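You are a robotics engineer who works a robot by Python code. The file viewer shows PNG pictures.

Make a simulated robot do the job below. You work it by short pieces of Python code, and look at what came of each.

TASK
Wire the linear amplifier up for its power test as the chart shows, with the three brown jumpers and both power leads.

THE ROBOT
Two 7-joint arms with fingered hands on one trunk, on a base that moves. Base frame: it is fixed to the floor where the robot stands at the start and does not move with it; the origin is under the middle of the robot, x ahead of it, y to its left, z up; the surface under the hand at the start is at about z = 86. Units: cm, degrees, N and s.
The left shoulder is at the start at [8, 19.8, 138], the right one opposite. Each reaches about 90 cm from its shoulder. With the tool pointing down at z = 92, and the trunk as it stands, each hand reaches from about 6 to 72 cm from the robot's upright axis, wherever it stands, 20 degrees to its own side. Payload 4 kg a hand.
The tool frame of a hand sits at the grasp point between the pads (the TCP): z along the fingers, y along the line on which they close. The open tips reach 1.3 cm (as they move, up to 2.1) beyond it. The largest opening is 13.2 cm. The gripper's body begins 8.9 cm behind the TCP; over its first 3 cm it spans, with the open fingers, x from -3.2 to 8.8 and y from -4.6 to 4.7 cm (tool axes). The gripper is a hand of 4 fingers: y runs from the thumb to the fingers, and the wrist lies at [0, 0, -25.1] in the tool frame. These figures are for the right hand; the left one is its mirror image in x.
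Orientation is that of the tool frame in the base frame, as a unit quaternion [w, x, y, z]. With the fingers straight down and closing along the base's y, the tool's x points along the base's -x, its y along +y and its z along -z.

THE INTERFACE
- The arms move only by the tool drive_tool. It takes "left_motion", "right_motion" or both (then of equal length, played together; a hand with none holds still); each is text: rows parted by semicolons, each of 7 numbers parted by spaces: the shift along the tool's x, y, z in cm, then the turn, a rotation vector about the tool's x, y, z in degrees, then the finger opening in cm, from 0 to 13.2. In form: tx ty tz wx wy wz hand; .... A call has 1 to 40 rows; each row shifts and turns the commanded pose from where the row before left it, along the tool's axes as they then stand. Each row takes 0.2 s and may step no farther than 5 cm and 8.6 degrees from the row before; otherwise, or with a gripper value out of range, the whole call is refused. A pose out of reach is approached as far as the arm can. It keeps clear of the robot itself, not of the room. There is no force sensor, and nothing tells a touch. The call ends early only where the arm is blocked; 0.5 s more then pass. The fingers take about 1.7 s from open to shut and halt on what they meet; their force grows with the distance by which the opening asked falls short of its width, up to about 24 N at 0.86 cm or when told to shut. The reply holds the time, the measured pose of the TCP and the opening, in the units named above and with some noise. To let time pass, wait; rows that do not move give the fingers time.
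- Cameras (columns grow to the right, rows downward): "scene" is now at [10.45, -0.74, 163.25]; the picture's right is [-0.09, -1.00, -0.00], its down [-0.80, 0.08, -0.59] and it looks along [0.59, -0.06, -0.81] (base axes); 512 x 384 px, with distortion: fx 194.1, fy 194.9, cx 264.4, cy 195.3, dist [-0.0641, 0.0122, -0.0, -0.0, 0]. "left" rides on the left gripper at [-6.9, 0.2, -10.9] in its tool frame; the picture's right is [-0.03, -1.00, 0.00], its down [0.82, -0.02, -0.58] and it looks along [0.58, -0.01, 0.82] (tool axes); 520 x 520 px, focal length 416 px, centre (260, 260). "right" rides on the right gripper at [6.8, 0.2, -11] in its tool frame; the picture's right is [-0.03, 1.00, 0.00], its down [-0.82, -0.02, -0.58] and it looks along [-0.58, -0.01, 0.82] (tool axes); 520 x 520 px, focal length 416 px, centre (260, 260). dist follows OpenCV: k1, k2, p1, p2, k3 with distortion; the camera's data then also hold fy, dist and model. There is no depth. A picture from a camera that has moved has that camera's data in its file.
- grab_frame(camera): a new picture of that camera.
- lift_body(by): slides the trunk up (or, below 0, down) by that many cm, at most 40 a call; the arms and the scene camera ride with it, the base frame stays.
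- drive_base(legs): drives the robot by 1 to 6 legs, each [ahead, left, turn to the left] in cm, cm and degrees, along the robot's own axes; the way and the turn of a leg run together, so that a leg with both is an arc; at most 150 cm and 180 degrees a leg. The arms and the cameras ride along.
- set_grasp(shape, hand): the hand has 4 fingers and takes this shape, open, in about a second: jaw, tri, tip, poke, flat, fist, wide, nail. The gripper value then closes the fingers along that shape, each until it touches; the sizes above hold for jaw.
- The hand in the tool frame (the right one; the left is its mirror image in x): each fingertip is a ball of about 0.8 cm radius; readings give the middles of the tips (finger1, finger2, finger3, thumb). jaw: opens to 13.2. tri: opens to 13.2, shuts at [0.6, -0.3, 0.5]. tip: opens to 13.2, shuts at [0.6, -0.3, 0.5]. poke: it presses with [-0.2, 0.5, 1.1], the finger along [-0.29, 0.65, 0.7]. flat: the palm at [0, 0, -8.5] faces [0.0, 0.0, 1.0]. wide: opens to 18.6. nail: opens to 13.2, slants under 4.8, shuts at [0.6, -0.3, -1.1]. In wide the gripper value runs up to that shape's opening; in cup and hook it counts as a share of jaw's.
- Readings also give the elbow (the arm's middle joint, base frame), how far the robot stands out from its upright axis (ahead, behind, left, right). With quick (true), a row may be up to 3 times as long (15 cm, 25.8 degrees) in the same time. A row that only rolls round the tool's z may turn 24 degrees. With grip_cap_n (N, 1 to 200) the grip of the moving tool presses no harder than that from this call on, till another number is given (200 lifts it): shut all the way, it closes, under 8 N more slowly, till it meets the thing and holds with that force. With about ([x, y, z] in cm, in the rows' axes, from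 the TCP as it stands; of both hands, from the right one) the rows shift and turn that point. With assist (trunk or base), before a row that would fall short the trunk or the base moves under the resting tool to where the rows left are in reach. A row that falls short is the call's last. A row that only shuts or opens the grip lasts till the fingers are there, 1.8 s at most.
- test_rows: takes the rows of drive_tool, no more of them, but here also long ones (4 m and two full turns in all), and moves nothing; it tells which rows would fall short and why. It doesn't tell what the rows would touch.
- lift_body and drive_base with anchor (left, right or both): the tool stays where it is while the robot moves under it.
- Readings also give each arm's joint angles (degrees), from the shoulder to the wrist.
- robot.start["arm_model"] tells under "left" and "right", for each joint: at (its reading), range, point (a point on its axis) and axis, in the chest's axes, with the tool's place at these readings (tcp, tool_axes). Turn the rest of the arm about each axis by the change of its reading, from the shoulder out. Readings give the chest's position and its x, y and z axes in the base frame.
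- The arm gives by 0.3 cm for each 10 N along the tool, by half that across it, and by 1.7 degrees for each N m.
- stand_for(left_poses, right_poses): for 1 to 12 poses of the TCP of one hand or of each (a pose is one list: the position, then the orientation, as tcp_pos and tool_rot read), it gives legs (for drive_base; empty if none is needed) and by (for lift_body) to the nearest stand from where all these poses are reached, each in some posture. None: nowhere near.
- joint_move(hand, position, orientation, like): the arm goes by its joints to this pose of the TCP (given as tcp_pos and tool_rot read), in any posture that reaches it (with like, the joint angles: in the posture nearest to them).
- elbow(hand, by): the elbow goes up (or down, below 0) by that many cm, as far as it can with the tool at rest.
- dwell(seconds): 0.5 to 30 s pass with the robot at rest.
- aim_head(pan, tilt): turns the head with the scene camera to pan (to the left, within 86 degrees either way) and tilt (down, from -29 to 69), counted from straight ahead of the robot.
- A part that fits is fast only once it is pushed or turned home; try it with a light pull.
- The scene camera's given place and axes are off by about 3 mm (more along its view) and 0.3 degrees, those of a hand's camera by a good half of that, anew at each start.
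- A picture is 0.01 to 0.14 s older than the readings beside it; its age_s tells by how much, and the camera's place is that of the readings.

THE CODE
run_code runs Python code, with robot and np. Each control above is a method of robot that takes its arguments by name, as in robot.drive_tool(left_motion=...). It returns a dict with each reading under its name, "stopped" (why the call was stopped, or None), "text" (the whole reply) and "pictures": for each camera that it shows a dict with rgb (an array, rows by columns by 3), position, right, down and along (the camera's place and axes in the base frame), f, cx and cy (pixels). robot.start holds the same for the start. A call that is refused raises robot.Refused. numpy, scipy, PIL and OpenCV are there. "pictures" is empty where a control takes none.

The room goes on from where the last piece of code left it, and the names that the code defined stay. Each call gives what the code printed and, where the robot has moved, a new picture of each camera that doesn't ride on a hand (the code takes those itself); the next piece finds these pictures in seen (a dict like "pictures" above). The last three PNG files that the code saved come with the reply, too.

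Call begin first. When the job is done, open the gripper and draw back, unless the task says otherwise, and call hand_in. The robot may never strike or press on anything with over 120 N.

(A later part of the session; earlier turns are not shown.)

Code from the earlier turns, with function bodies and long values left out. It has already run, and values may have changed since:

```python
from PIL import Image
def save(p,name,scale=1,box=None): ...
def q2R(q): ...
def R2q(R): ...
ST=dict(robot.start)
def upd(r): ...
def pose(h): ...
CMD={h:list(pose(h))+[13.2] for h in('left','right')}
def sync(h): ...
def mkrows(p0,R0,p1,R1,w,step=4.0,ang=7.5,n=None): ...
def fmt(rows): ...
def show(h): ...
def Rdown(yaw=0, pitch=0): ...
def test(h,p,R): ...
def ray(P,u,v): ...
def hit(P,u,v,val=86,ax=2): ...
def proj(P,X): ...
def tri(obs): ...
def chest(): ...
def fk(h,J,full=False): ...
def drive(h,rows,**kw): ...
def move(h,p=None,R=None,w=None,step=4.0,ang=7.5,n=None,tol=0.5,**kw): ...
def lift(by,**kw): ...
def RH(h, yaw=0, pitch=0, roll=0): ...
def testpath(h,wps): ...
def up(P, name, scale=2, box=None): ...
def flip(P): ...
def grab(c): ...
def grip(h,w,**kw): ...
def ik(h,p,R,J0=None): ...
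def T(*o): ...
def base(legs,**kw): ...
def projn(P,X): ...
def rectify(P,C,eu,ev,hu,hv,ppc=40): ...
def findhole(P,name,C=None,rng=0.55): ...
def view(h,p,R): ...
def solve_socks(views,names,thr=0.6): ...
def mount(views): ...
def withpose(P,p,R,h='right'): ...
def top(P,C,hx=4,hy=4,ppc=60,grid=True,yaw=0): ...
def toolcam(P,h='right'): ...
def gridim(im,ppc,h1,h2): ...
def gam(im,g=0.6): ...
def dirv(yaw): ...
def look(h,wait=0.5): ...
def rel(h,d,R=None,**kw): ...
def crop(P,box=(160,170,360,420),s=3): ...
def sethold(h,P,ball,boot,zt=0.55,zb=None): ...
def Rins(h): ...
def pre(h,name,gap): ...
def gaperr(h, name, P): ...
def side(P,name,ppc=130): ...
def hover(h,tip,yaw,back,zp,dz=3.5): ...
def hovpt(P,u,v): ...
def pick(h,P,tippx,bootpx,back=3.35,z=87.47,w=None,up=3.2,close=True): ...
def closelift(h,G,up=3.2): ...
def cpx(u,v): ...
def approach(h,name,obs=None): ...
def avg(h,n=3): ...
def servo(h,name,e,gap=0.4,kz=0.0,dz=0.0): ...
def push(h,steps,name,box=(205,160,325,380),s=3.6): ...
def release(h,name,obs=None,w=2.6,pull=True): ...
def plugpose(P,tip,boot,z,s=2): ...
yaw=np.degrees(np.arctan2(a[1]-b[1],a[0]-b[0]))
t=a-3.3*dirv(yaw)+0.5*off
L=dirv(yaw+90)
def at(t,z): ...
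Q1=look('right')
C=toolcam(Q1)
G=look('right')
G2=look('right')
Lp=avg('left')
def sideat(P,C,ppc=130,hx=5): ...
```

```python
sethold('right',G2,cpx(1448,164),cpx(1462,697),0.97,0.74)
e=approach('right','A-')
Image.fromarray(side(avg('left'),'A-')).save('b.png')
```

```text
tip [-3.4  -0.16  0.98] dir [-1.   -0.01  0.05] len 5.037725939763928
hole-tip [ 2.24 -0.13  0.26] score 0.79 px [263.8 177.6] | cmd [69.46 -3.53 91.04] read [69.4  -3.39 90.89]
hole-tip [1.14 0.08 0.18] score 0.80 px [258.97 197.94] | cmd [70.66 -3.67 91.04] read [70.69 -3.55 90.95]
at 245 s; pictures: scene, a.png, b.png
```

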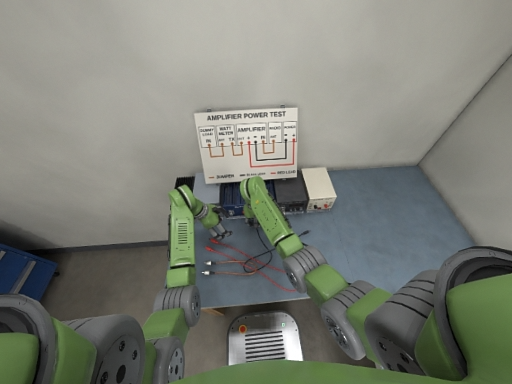

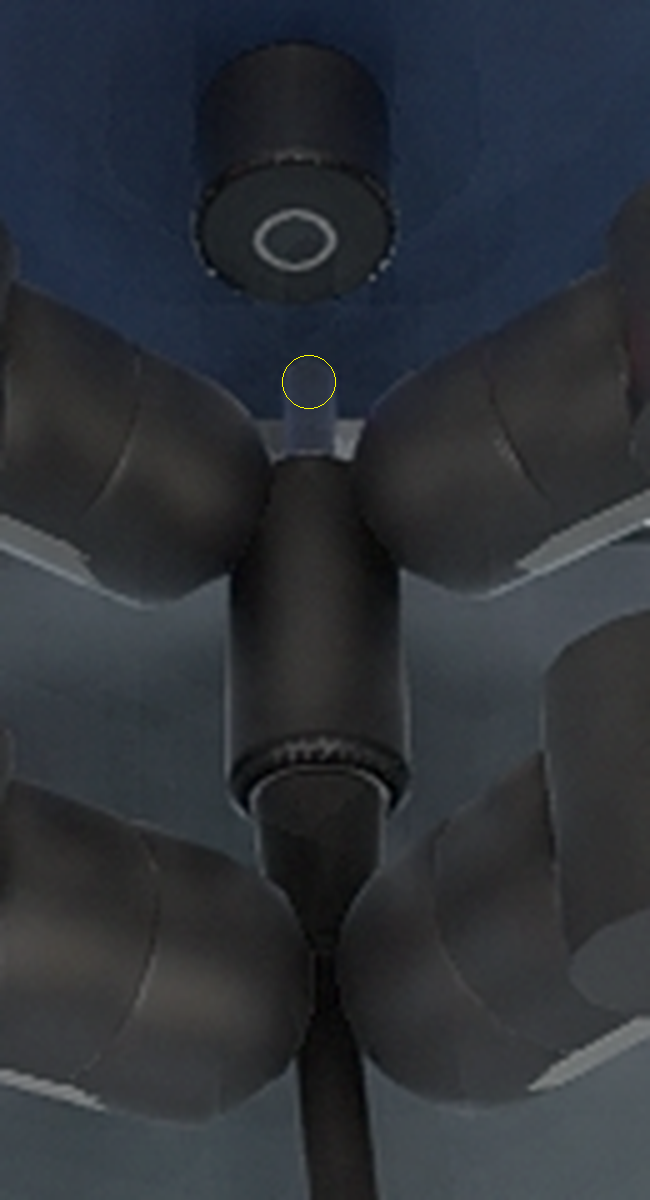

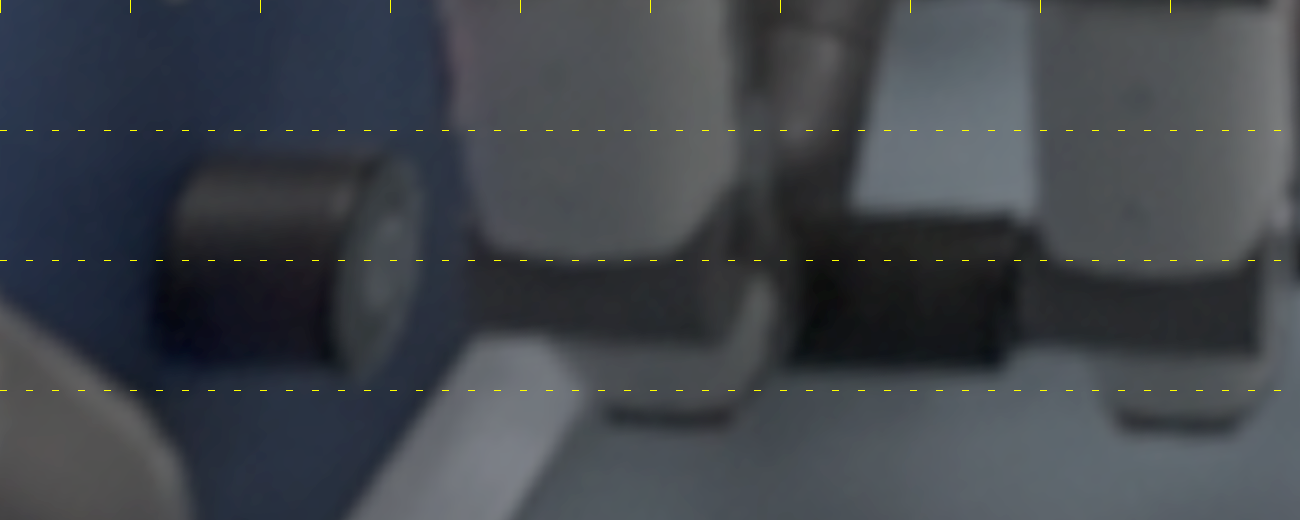

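```python
e,P=servo('right','A-',e,dz=0.22)
Image.fromarray(side(look('left'),'A-')).save('b.png')
Image.fromarray(crop(P,(205,160,325,380),5)).save('a.png')
```

```text
hole-tip [ 0.22 -0.02 -0.08] score 0.63 px [262.02 219.61] | cmd [71.4  -3.61 91.26] read [71.39 -3.56 91.16]
at 247 s; pictures: scene, b.png, a.png
```

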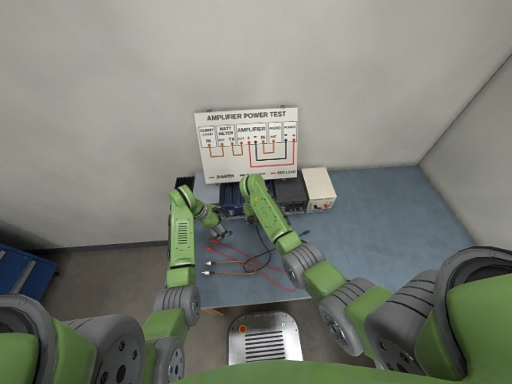

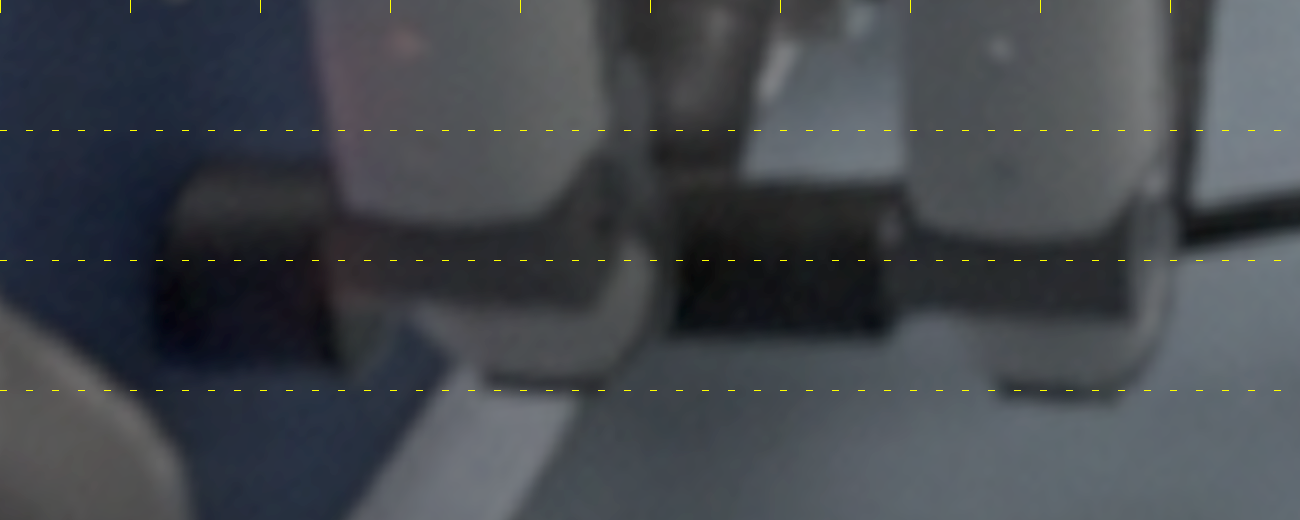

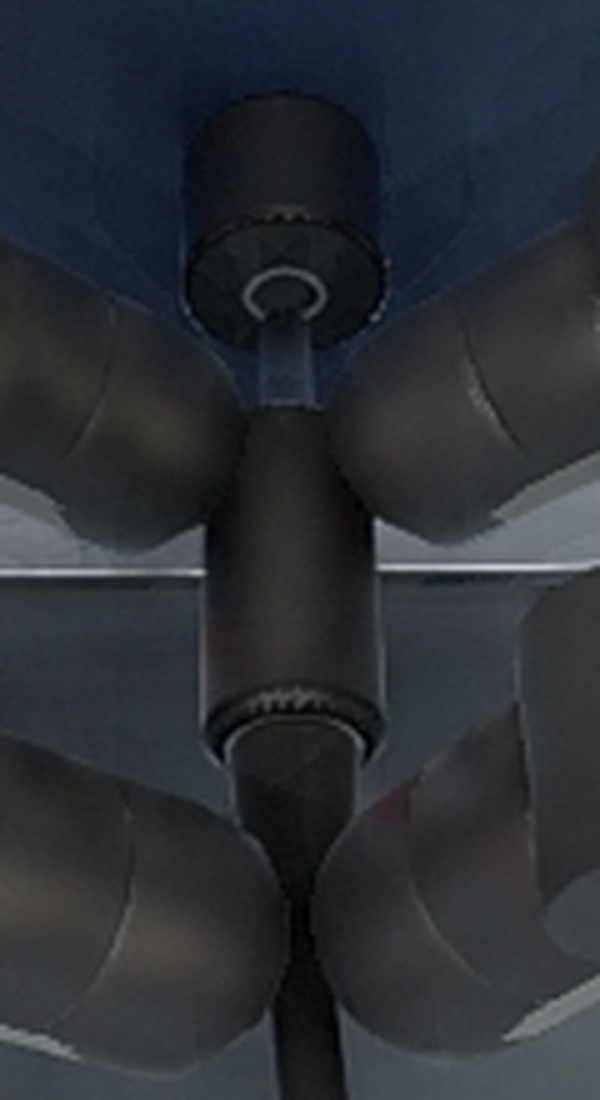

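```python
PP=push('right',[0.45,0.4,0.4,0.4],'A-'); Image.fromarray(side(look('left'),'A-')).save('b.png'); print(ST['right_fingertips'])
```

```text
[71.85 -3.61 91.26] [71.86 -3.64 91.1 ] lag -0.01
[72.25 -3.61 91.26] [72.05 -3.64 91.16] lag 0.20
[72.65 -3.61 91.26] [72.36 -3.5  91.22] lag 0.29
[73.05 -3.61 91.26] [72.5  -3.6  91.15] lag 0.55
[[1.81, 0.75, 0.5], [-1.84, 0.96, 0.5], [-1.77, -1.1, 0.49], [1.8, -0.93, 0.45]]
at 253 s; pictures: scene, a.png, b.png
```

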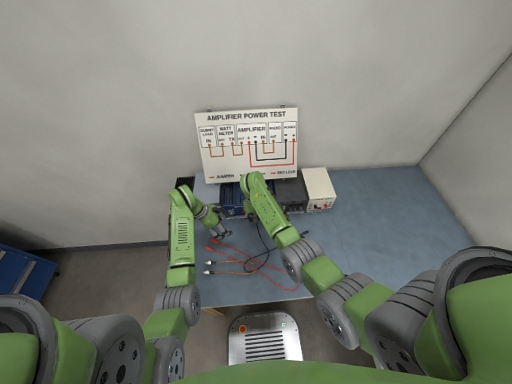

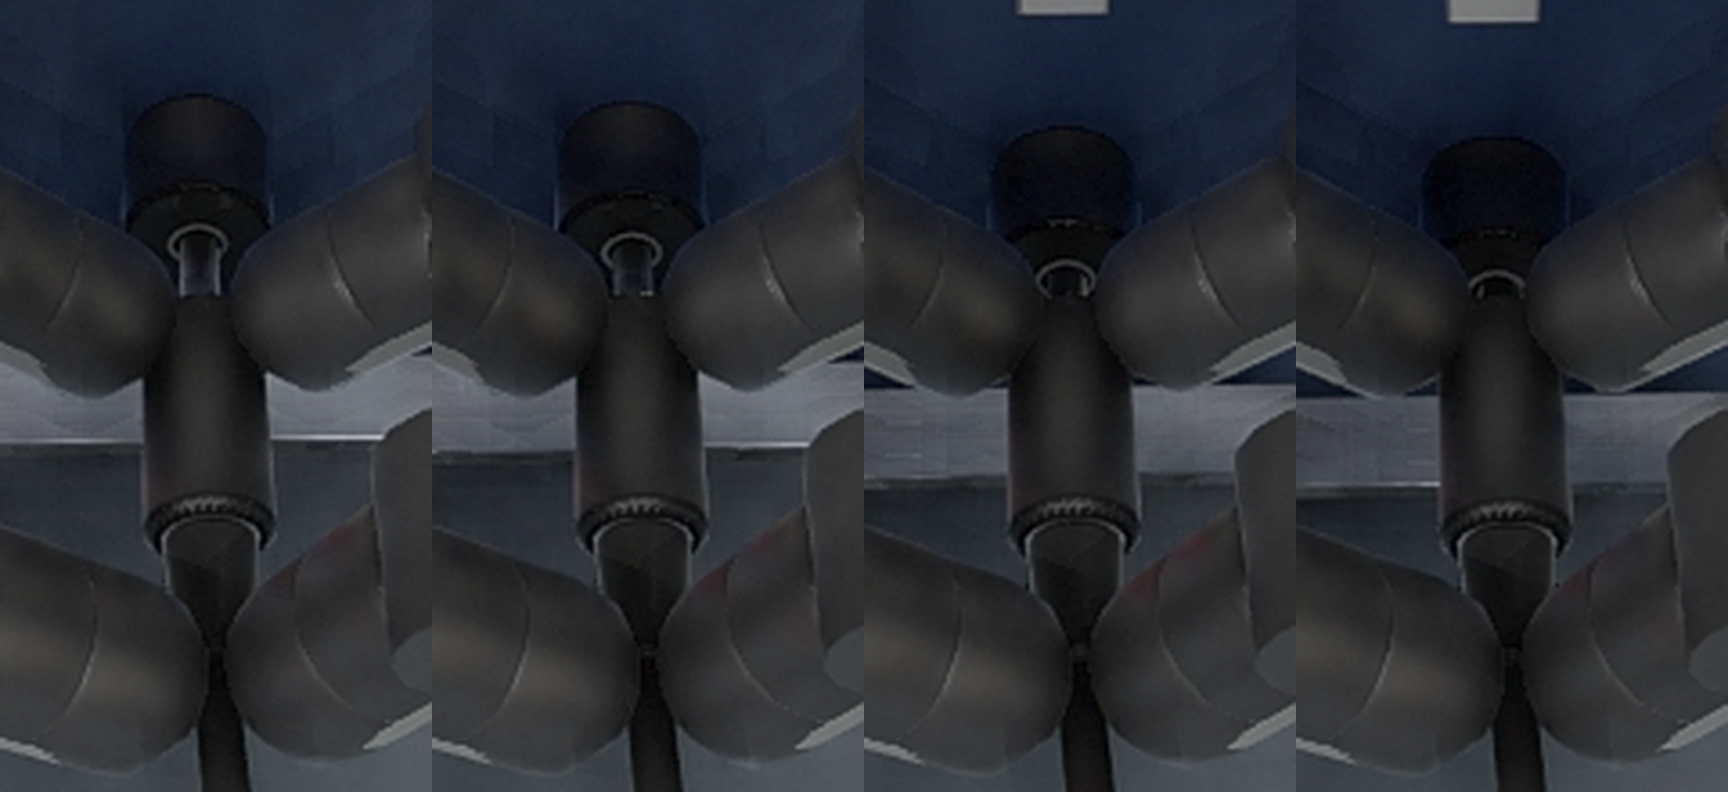

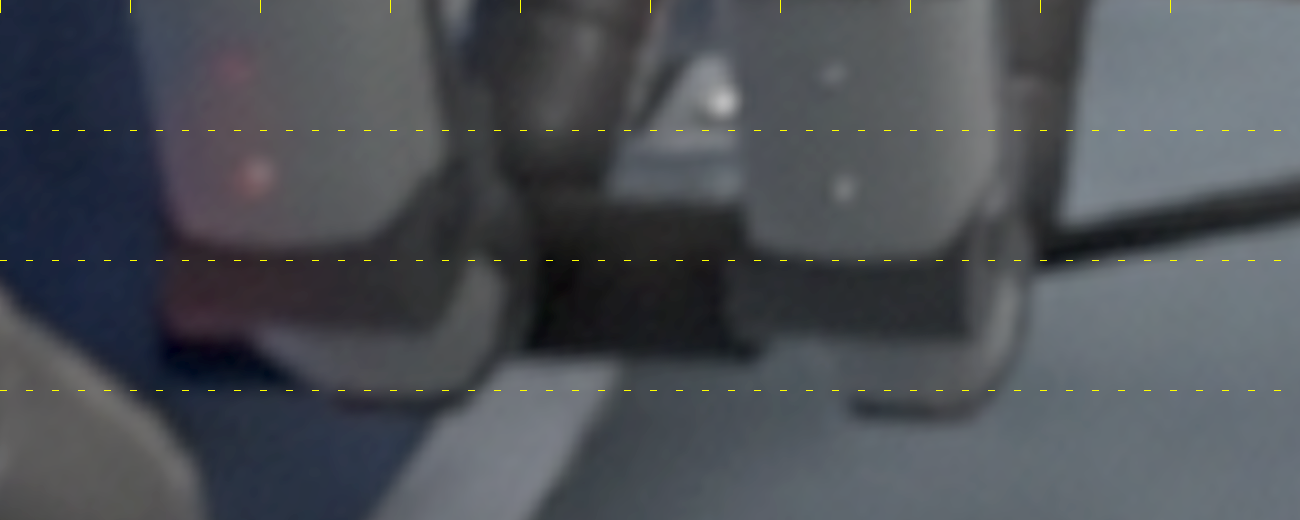

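```python
def regrip(h,backd=1.0,dz=-0.35,w=1.9):
    p=CMD[h][0].copy(); p[0]=pose(h)[0][0]+0.15; move(h,p,step=0.3,tol=2)
    grip(h,w); rel(h,[-backd-0.15,0,dz],step=0.4); Q=look(h)
    grip(h,0,grip_cap_n=7); grip(h,0,grip_cap_n=200); return Q
Q=regrip('right'); s0=side(look('left'),'A-',100)
PP=push('right',[0.5,0.4,0.3],'A-',box=(205,130,325,380)); s1=side(look('left'),'A-',100); Image.fromarray(np.vstack([s0,s1])).save('b.png'); print(ST['right_fingertips'])
```

```text
[72.   -3.61 90.91] [71.39 -3.7  90.8 ] lag 0.61
[72.4  -3.61 90.91] [71.6  -3.64 90.8 ] lag 0.80
[72.7  -3.61 90.91] [71.75 -3.6  90.82] lag 0.95
[[1.88, 0.78, 0.68], [-1.77, 1.25, 0.53], [-1.8, -0.9, 0.54], [1.8, -0.96, 0.71]]
at 264 s; pictures: scene, a.png, b.png
```

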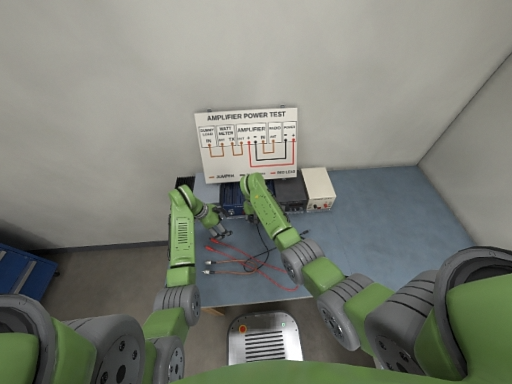

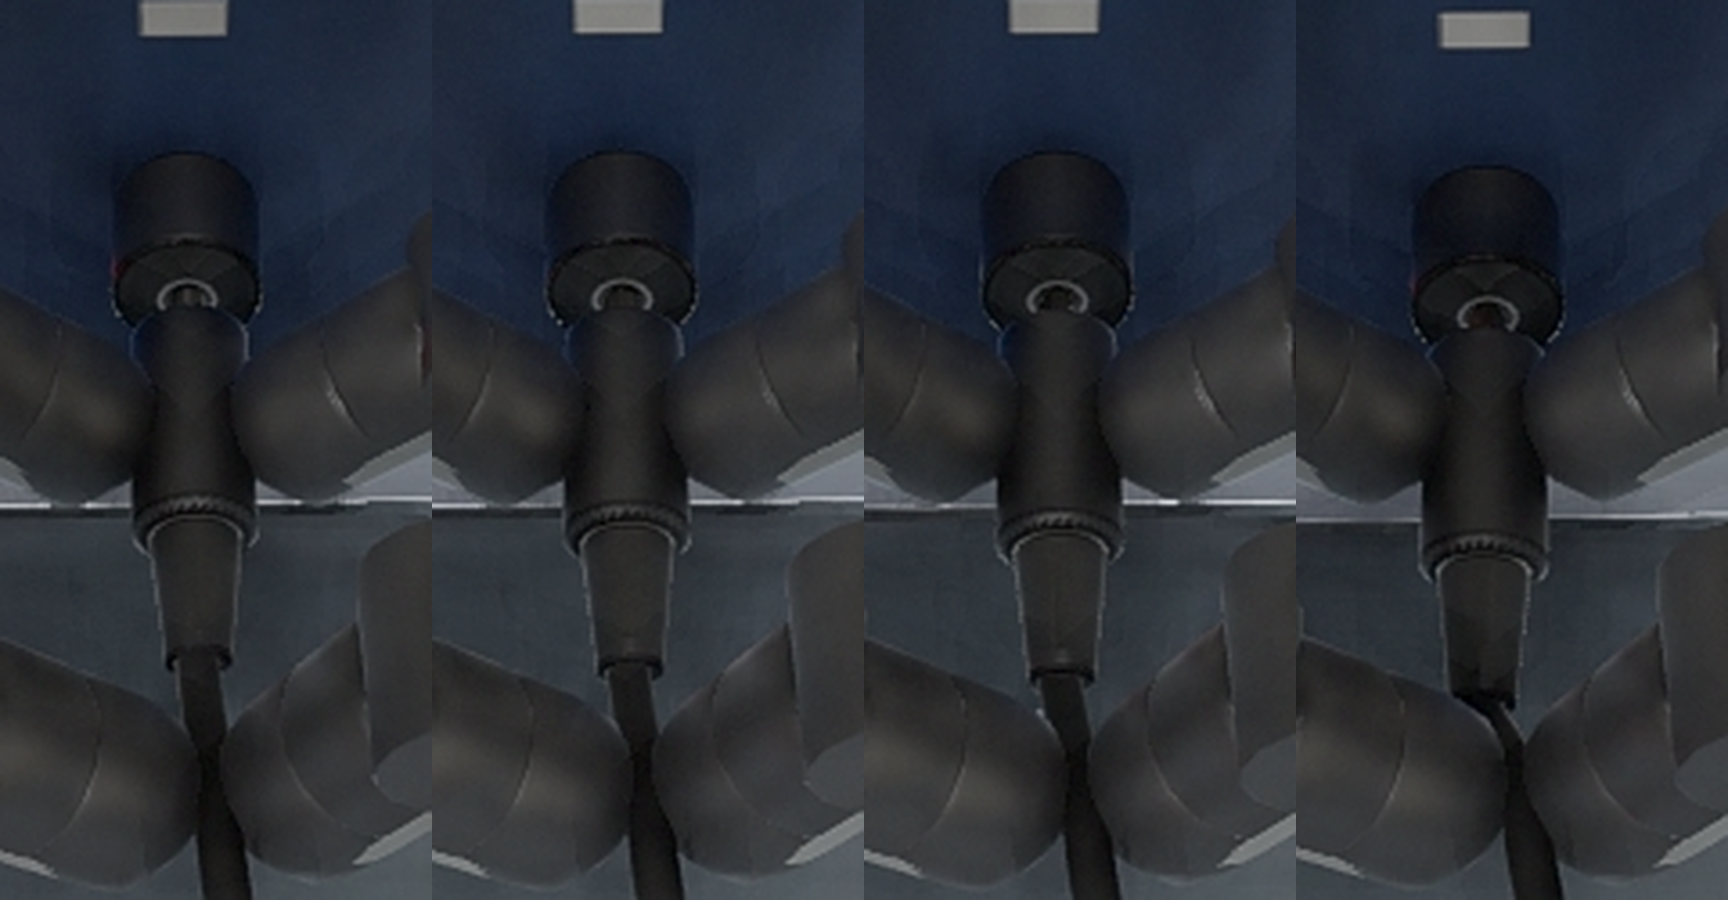

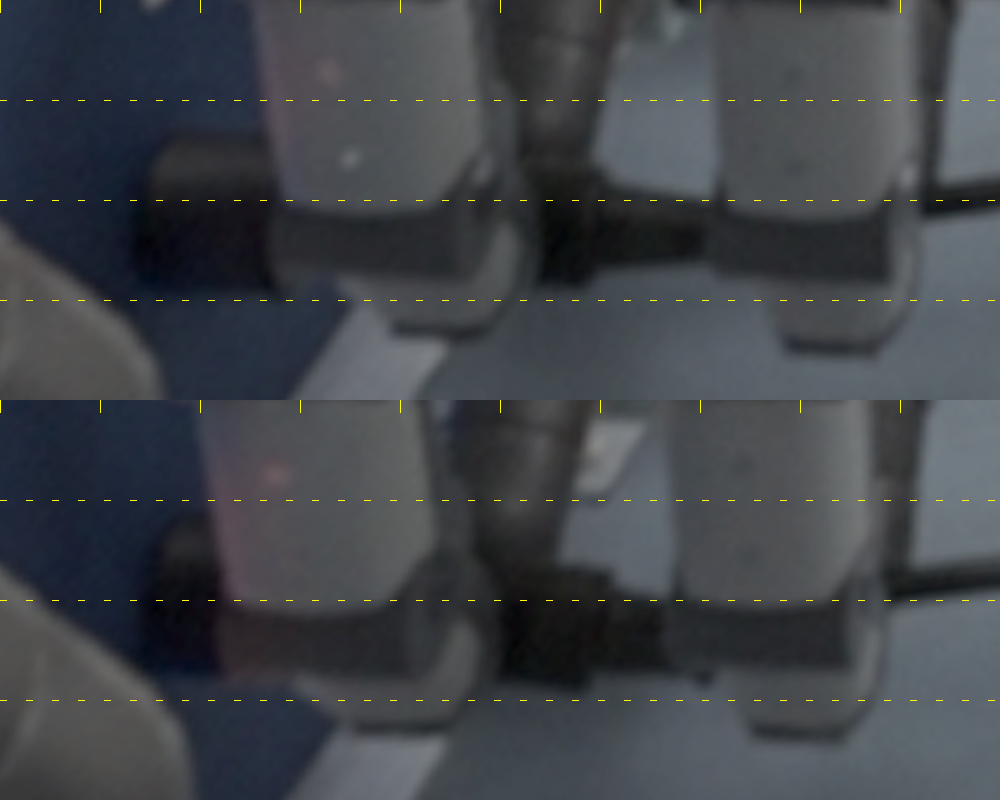

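```python
r2=release('right','A-',None,w=2.0,pull=False)
Lp=avg('left'); Image.fromarray(side(Lp,'A-')).save('b.png'); Image.fromarray(crop(r2,(190,200,340,420),5)).save('a.png'); show('right')
```

```text
right p [71.12 -3.71 94.88] x [-1.   -0.01 -0.05] y [-0.01  1.   -0.  ] z [ 0.05 -0.   -1.  ] w 2.07 J [-22.8, 12.1, 32.7, 57.0, 136.0, 123.1, 69.7] t 269.9
at 270 s; pictures: scene, b.png, a.png
```

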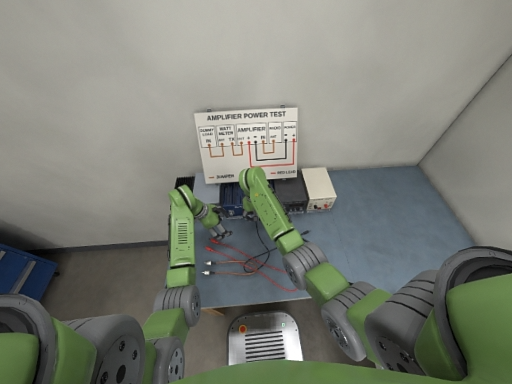

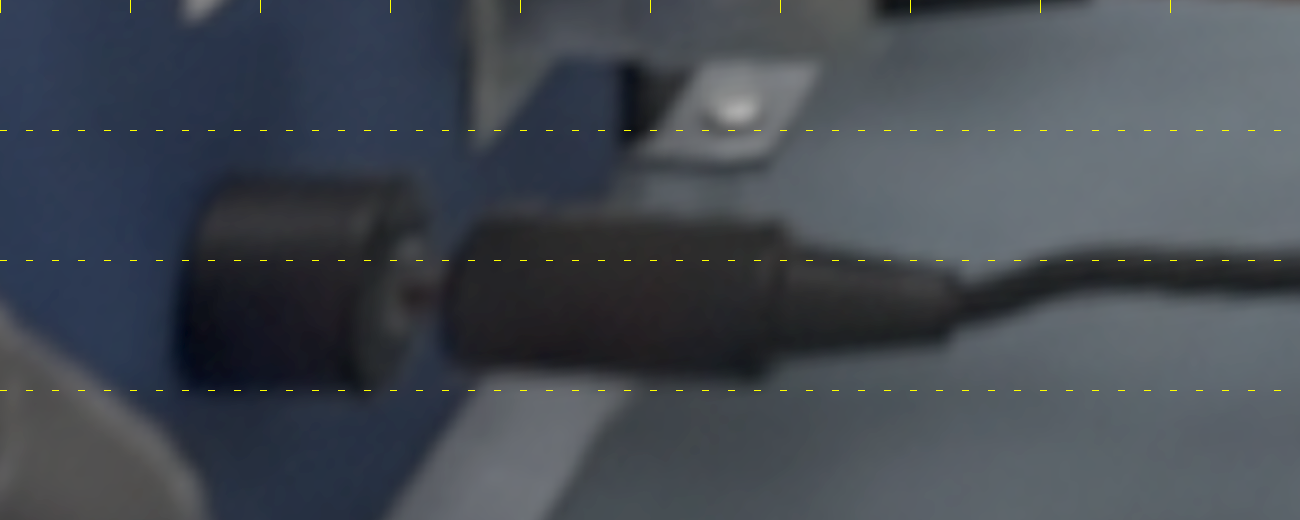

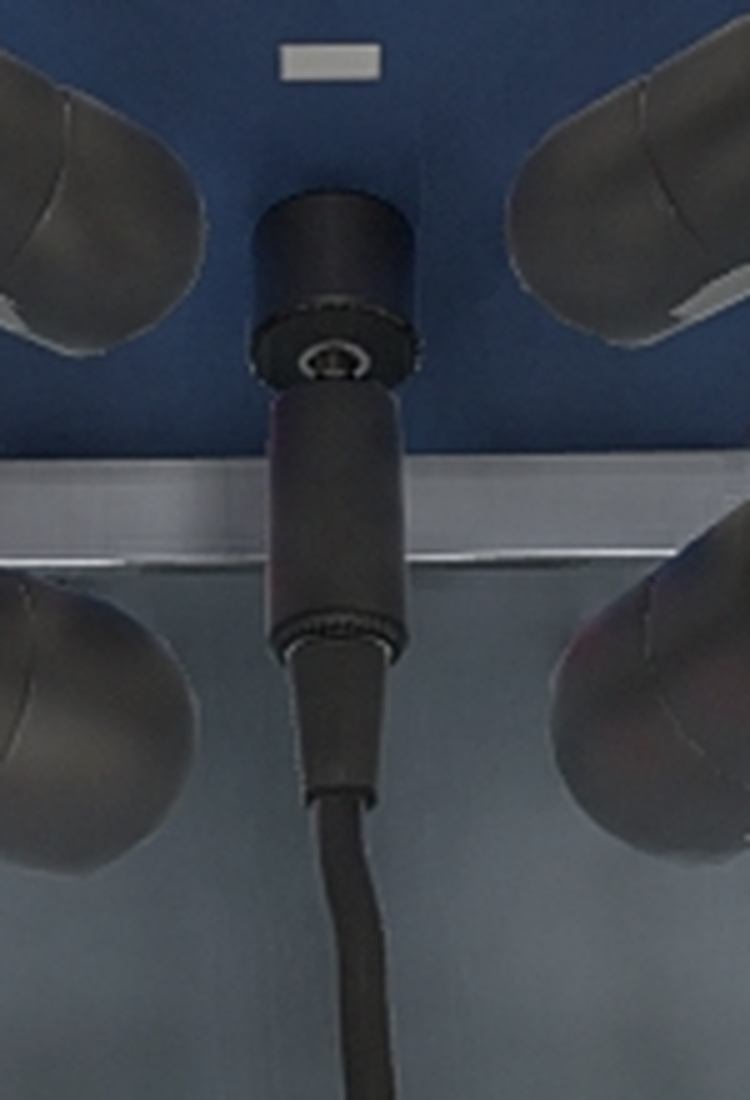

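```python
move('right',[72.0,-3.62,92.5],RH('right',0.5),w=2.0,step=1); move('right',[72.0,-3.62,90.66],step=0.5)
Q=look('right'); print(Q['tcp'][0]); s0=side(look('left'),'A-',100)
grip('right',0,grip_cap_n=7); grip('right',0,grip_cap_n=200); Q1=look('right'); s1=side(look('left'),'A-',100); print(ST['right_fingertips'])
Image.fromarray(np.vstack([s0,s1])).save('b.png'); Image.fromarray(np.hstack([crop(q,(205,150,325,400),4.5) for q in (Q,Q1)])).save('a.png')
```

```text
[71.95 -3.67 90.52]
[[1.85, 0.83, 0.52], [-1.7, 1.17, 0.6], [-1.82, -0.87, 0.56], [1.82, -0.11, 0.39]]
at 277 s; pictures: scene, b.png, a.png
```

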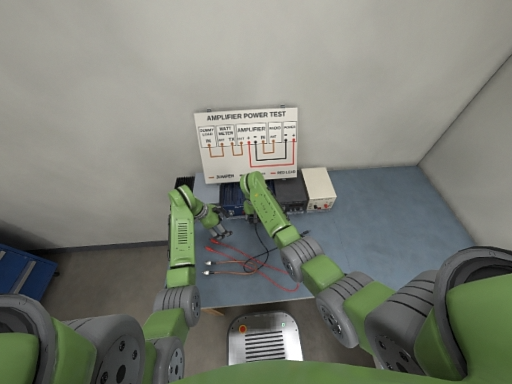

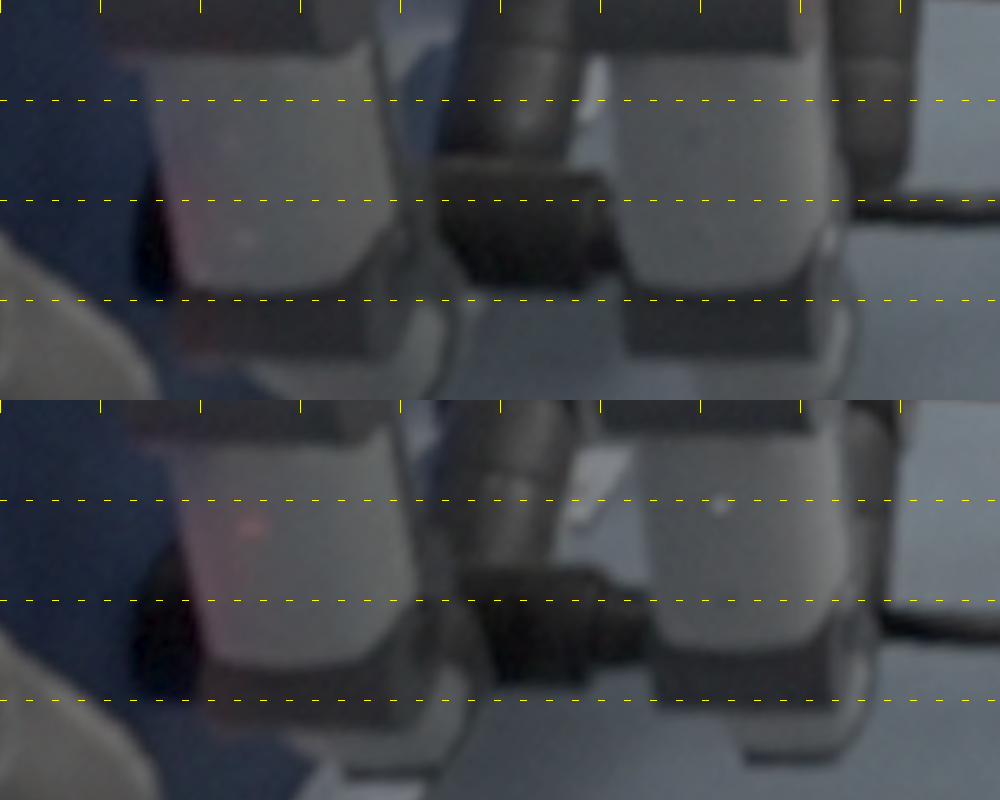

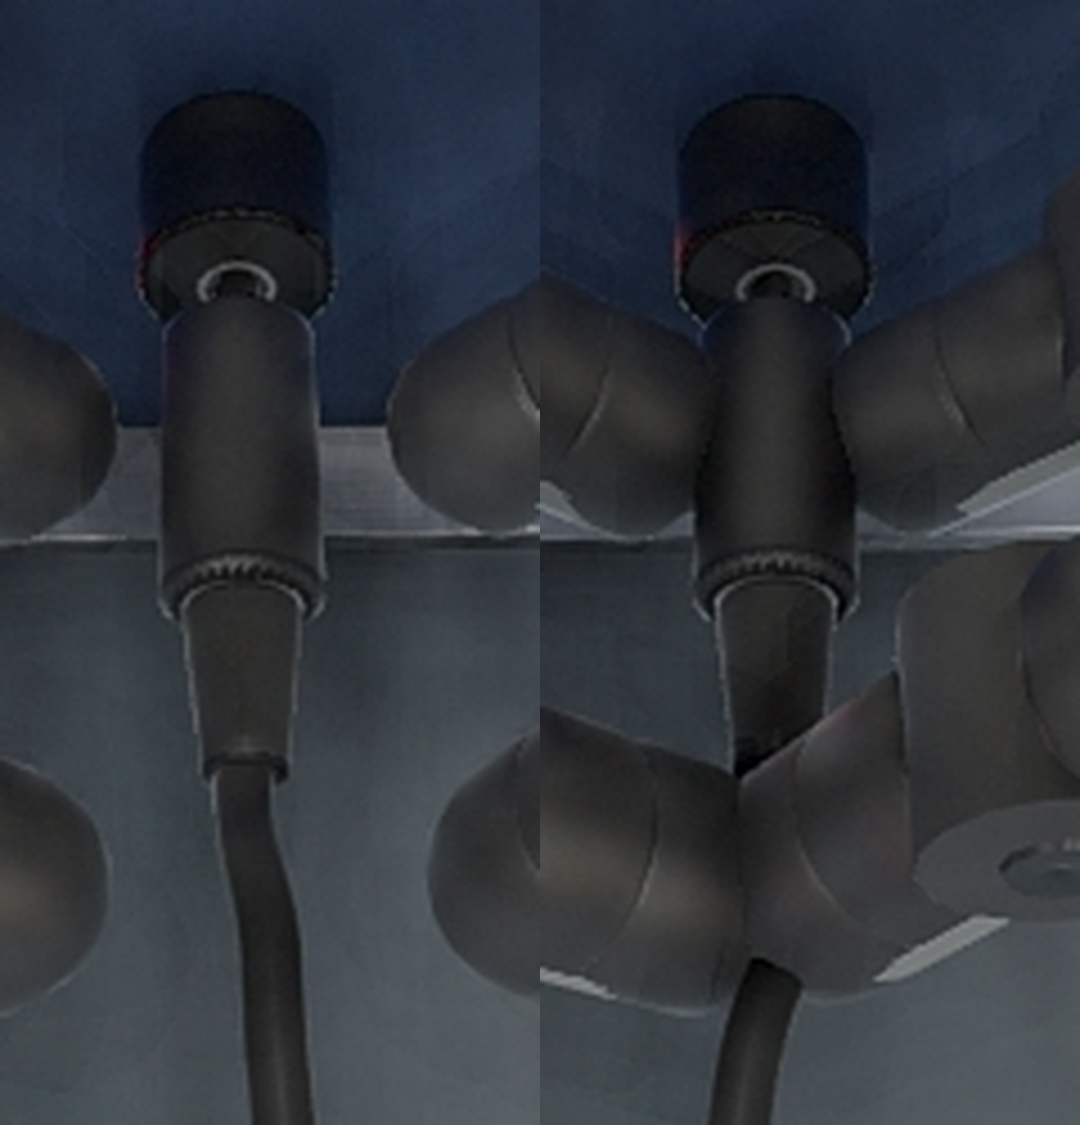

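```python
PP=push('right',[0.4,0.3,0.3],'A-',box=(205,150,325,400)); s1=side(look('left'),'A-',100); Image.fromarray(s1).save('b.png'); print(ST['right_fingertips'])
```

```text
[72.4  -3.62 90.66] [71.92 -3.69 90.52] lag 0.48
[72.7  -3.62 90.66] [72.14 -3.6  90.5 ] lag 0.56
[73.   -3.62 90.66] [72.52 -3.64 90.64] lag 0.48
[[1.85, 0.83, 0.52], [-1.8, 1.18, 0.49], [-1.82, -0.87, 0.56], [1.82, -0.11, 0.39]]
at 282 s; pictures: scene, a.png, b.png
```

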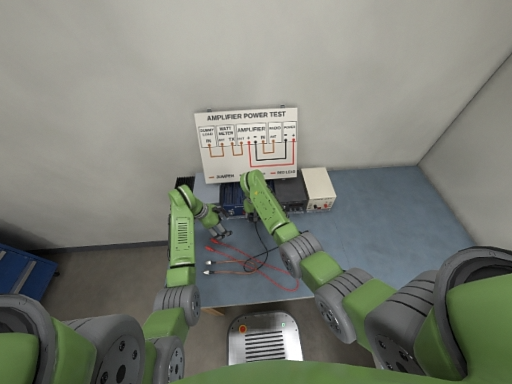

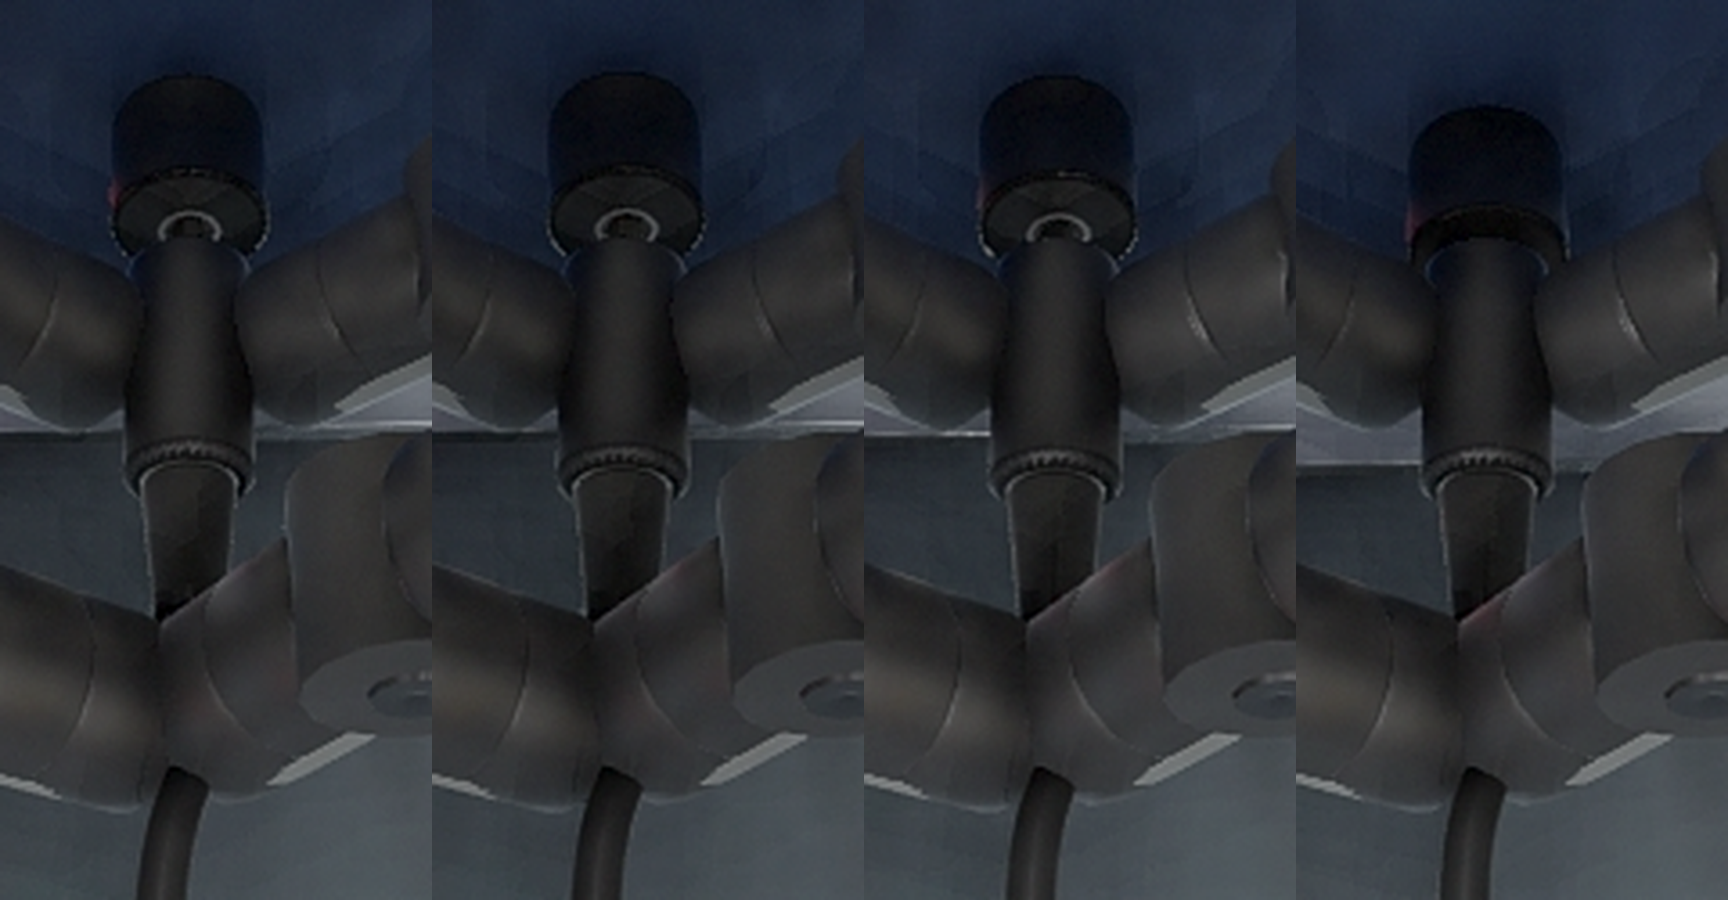

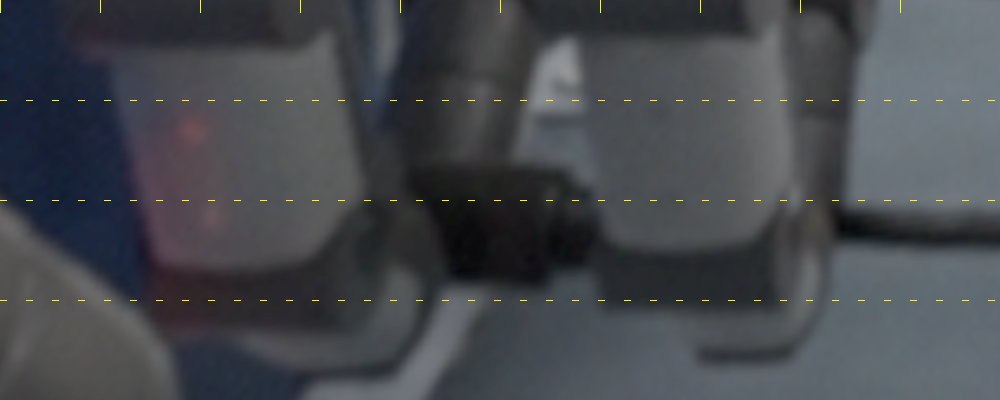

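```python
PP=push('right',[0.3,0.25,0.2],'A-',box=(205,150,325,400)); s1=side(look('left'),'A-',100); Image.fromarray(s1).save('b.png'); print(ST['right_fingertips'])
```

```text
[73.3  -3.62 90.66] [72.56 -3.61 90.61] lag 0.74
[73.55 -3.62 90.66] [72.46 -3.66 90.52] lag 1.09
[73.75 -3.62 90.66] [72.49 -3.64 90.5 ] lag 1.26
[[1.85, 0.83, 0.52], [-1.78, 1.14, 0.46], [-1.82, -1.06, 0.56], [1.82, -0.11, 0.39]]
at 286 s; pictures: scene, a.png, b.png
```

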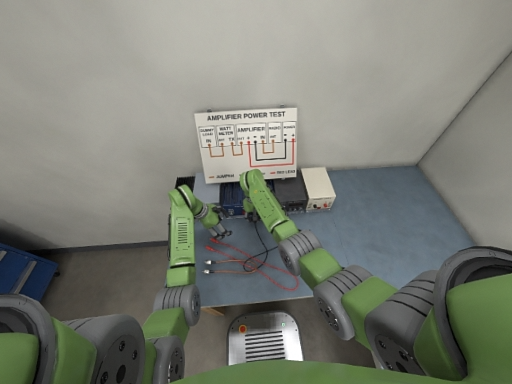

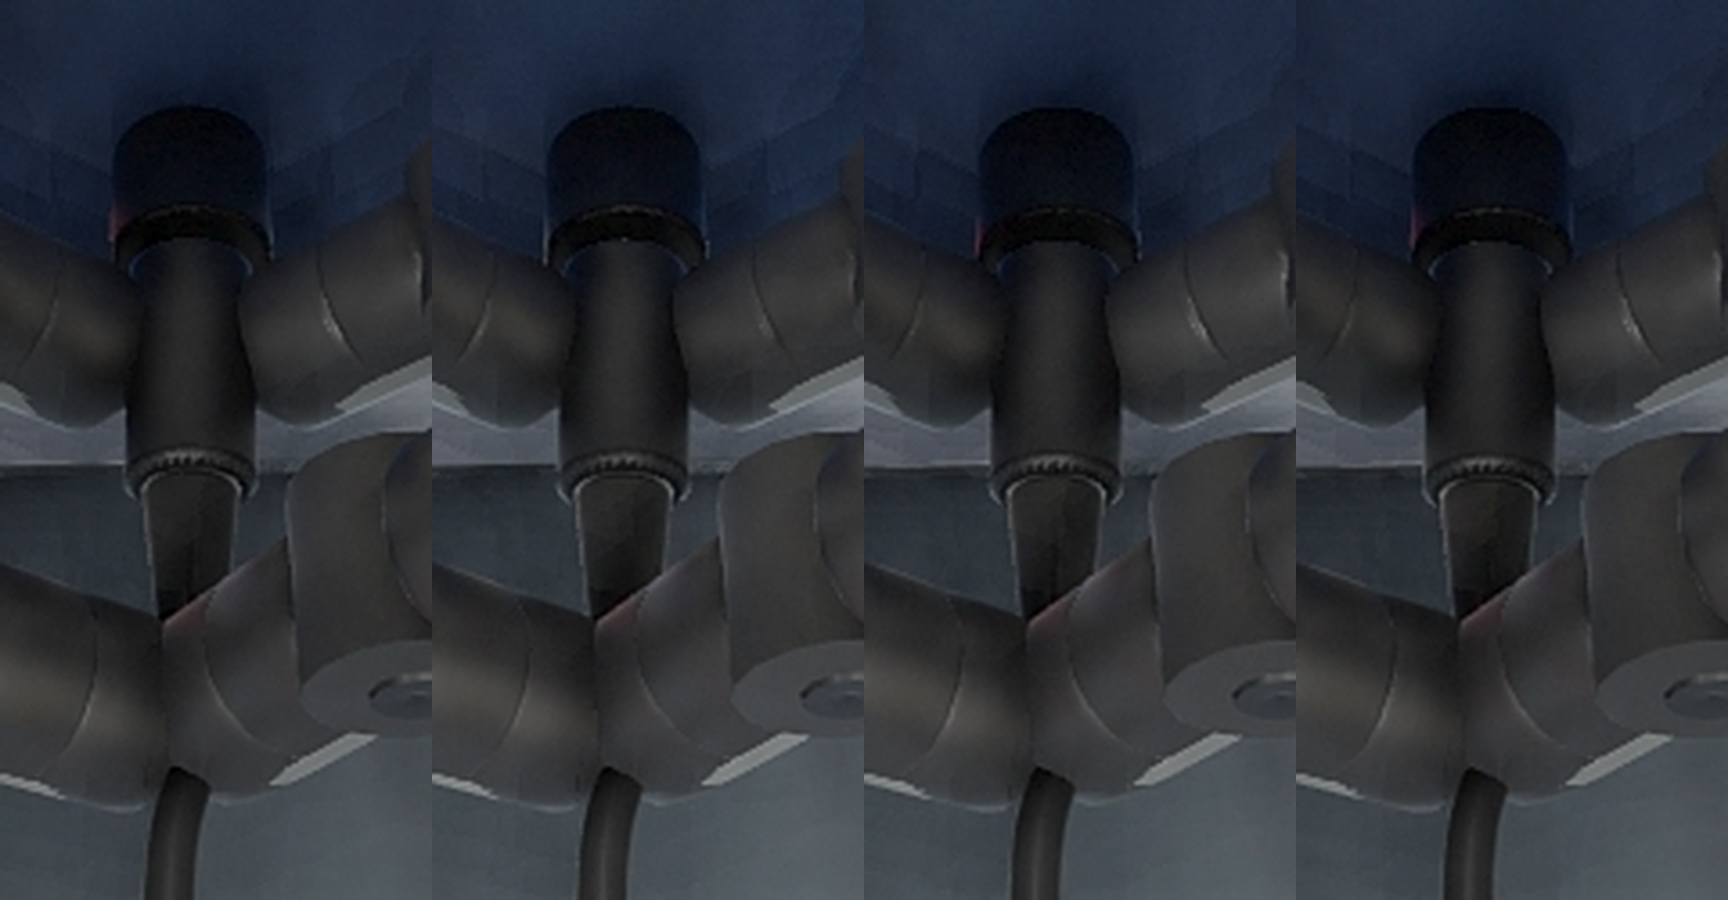

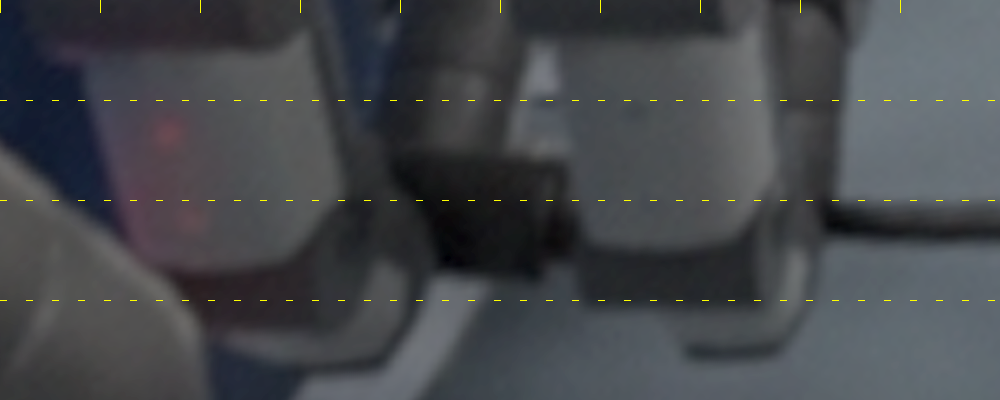

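```python
r2=release('right','A-',None,w=2.0,pull=False)
Lp=avg('left'); Image.fromarray(side(Lp,'A-')).save('b.png')
move('right',[75.5,-3.62,102],RH('right',0,-12),step=1.5,tol=2) if testpath('right',[([72,-3.62,102],RH('right')),([75.5,-3.62,102],RH('right',0,-12))]) and False else None
Image.fromarray(crop(r2,(190,200,340,420),5)).save('a.png'); show('right')
```

```text
every row is in reach
right p [71.86 -3.69 95.01] x [-1.   -0.01 -0.  ] y [-0.01  1.   -0.  ] z [ 0. -0. -1.] w 2.21 J [-22.1, 16.5, 30.7, 53.0, 136.3, 124.3, 68.4] t 291.9
at 292 s; pictures: scene, b.png, a.png
```

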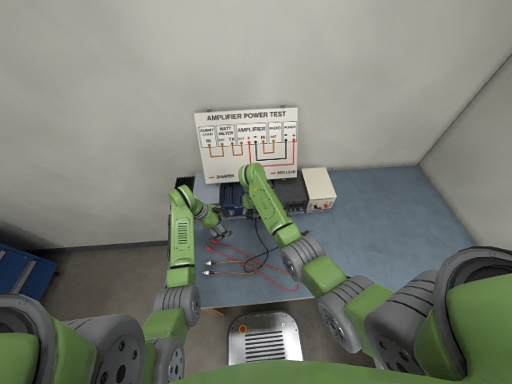

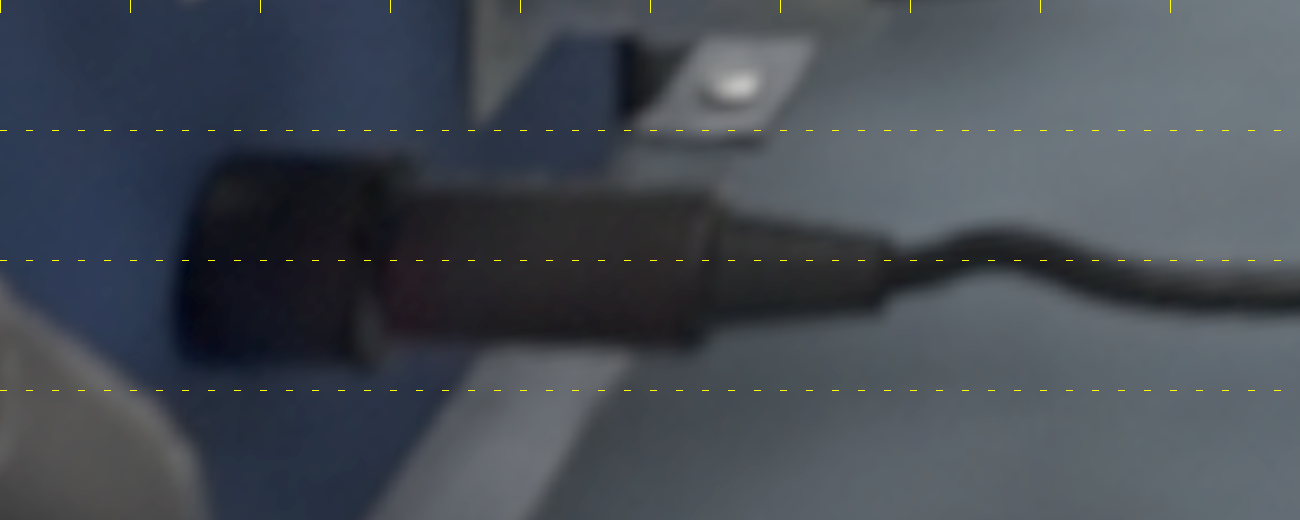

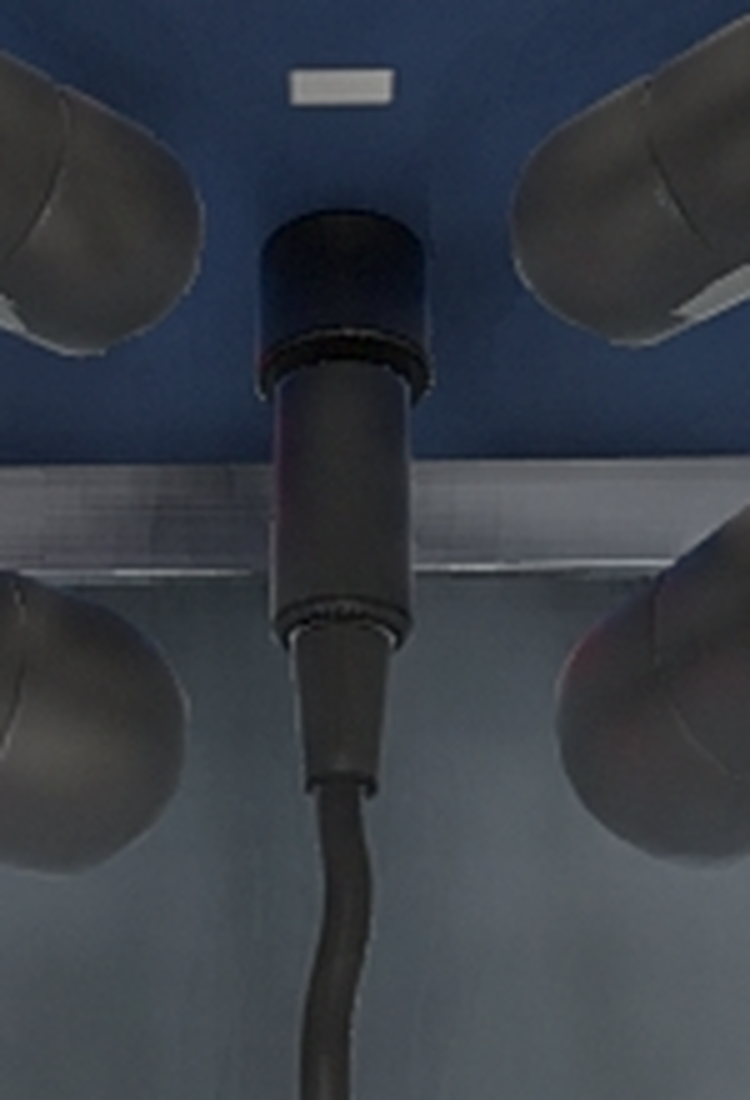

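```python
move('left',[66,12,101]); move('left',[60,30,106],RH('left',-40,15))
move('right',[64,-10,101],RH('right',0,0),w=13.2); move('right',[55,-21,103])
P=look('right'); save(P,'a.png',2)
```

```text
err [-0.28  0.46  0.08] 0.3
  err [-0.54  0.06 -0.16] 0.4
at 299 s; pictures: scene, a.png
```

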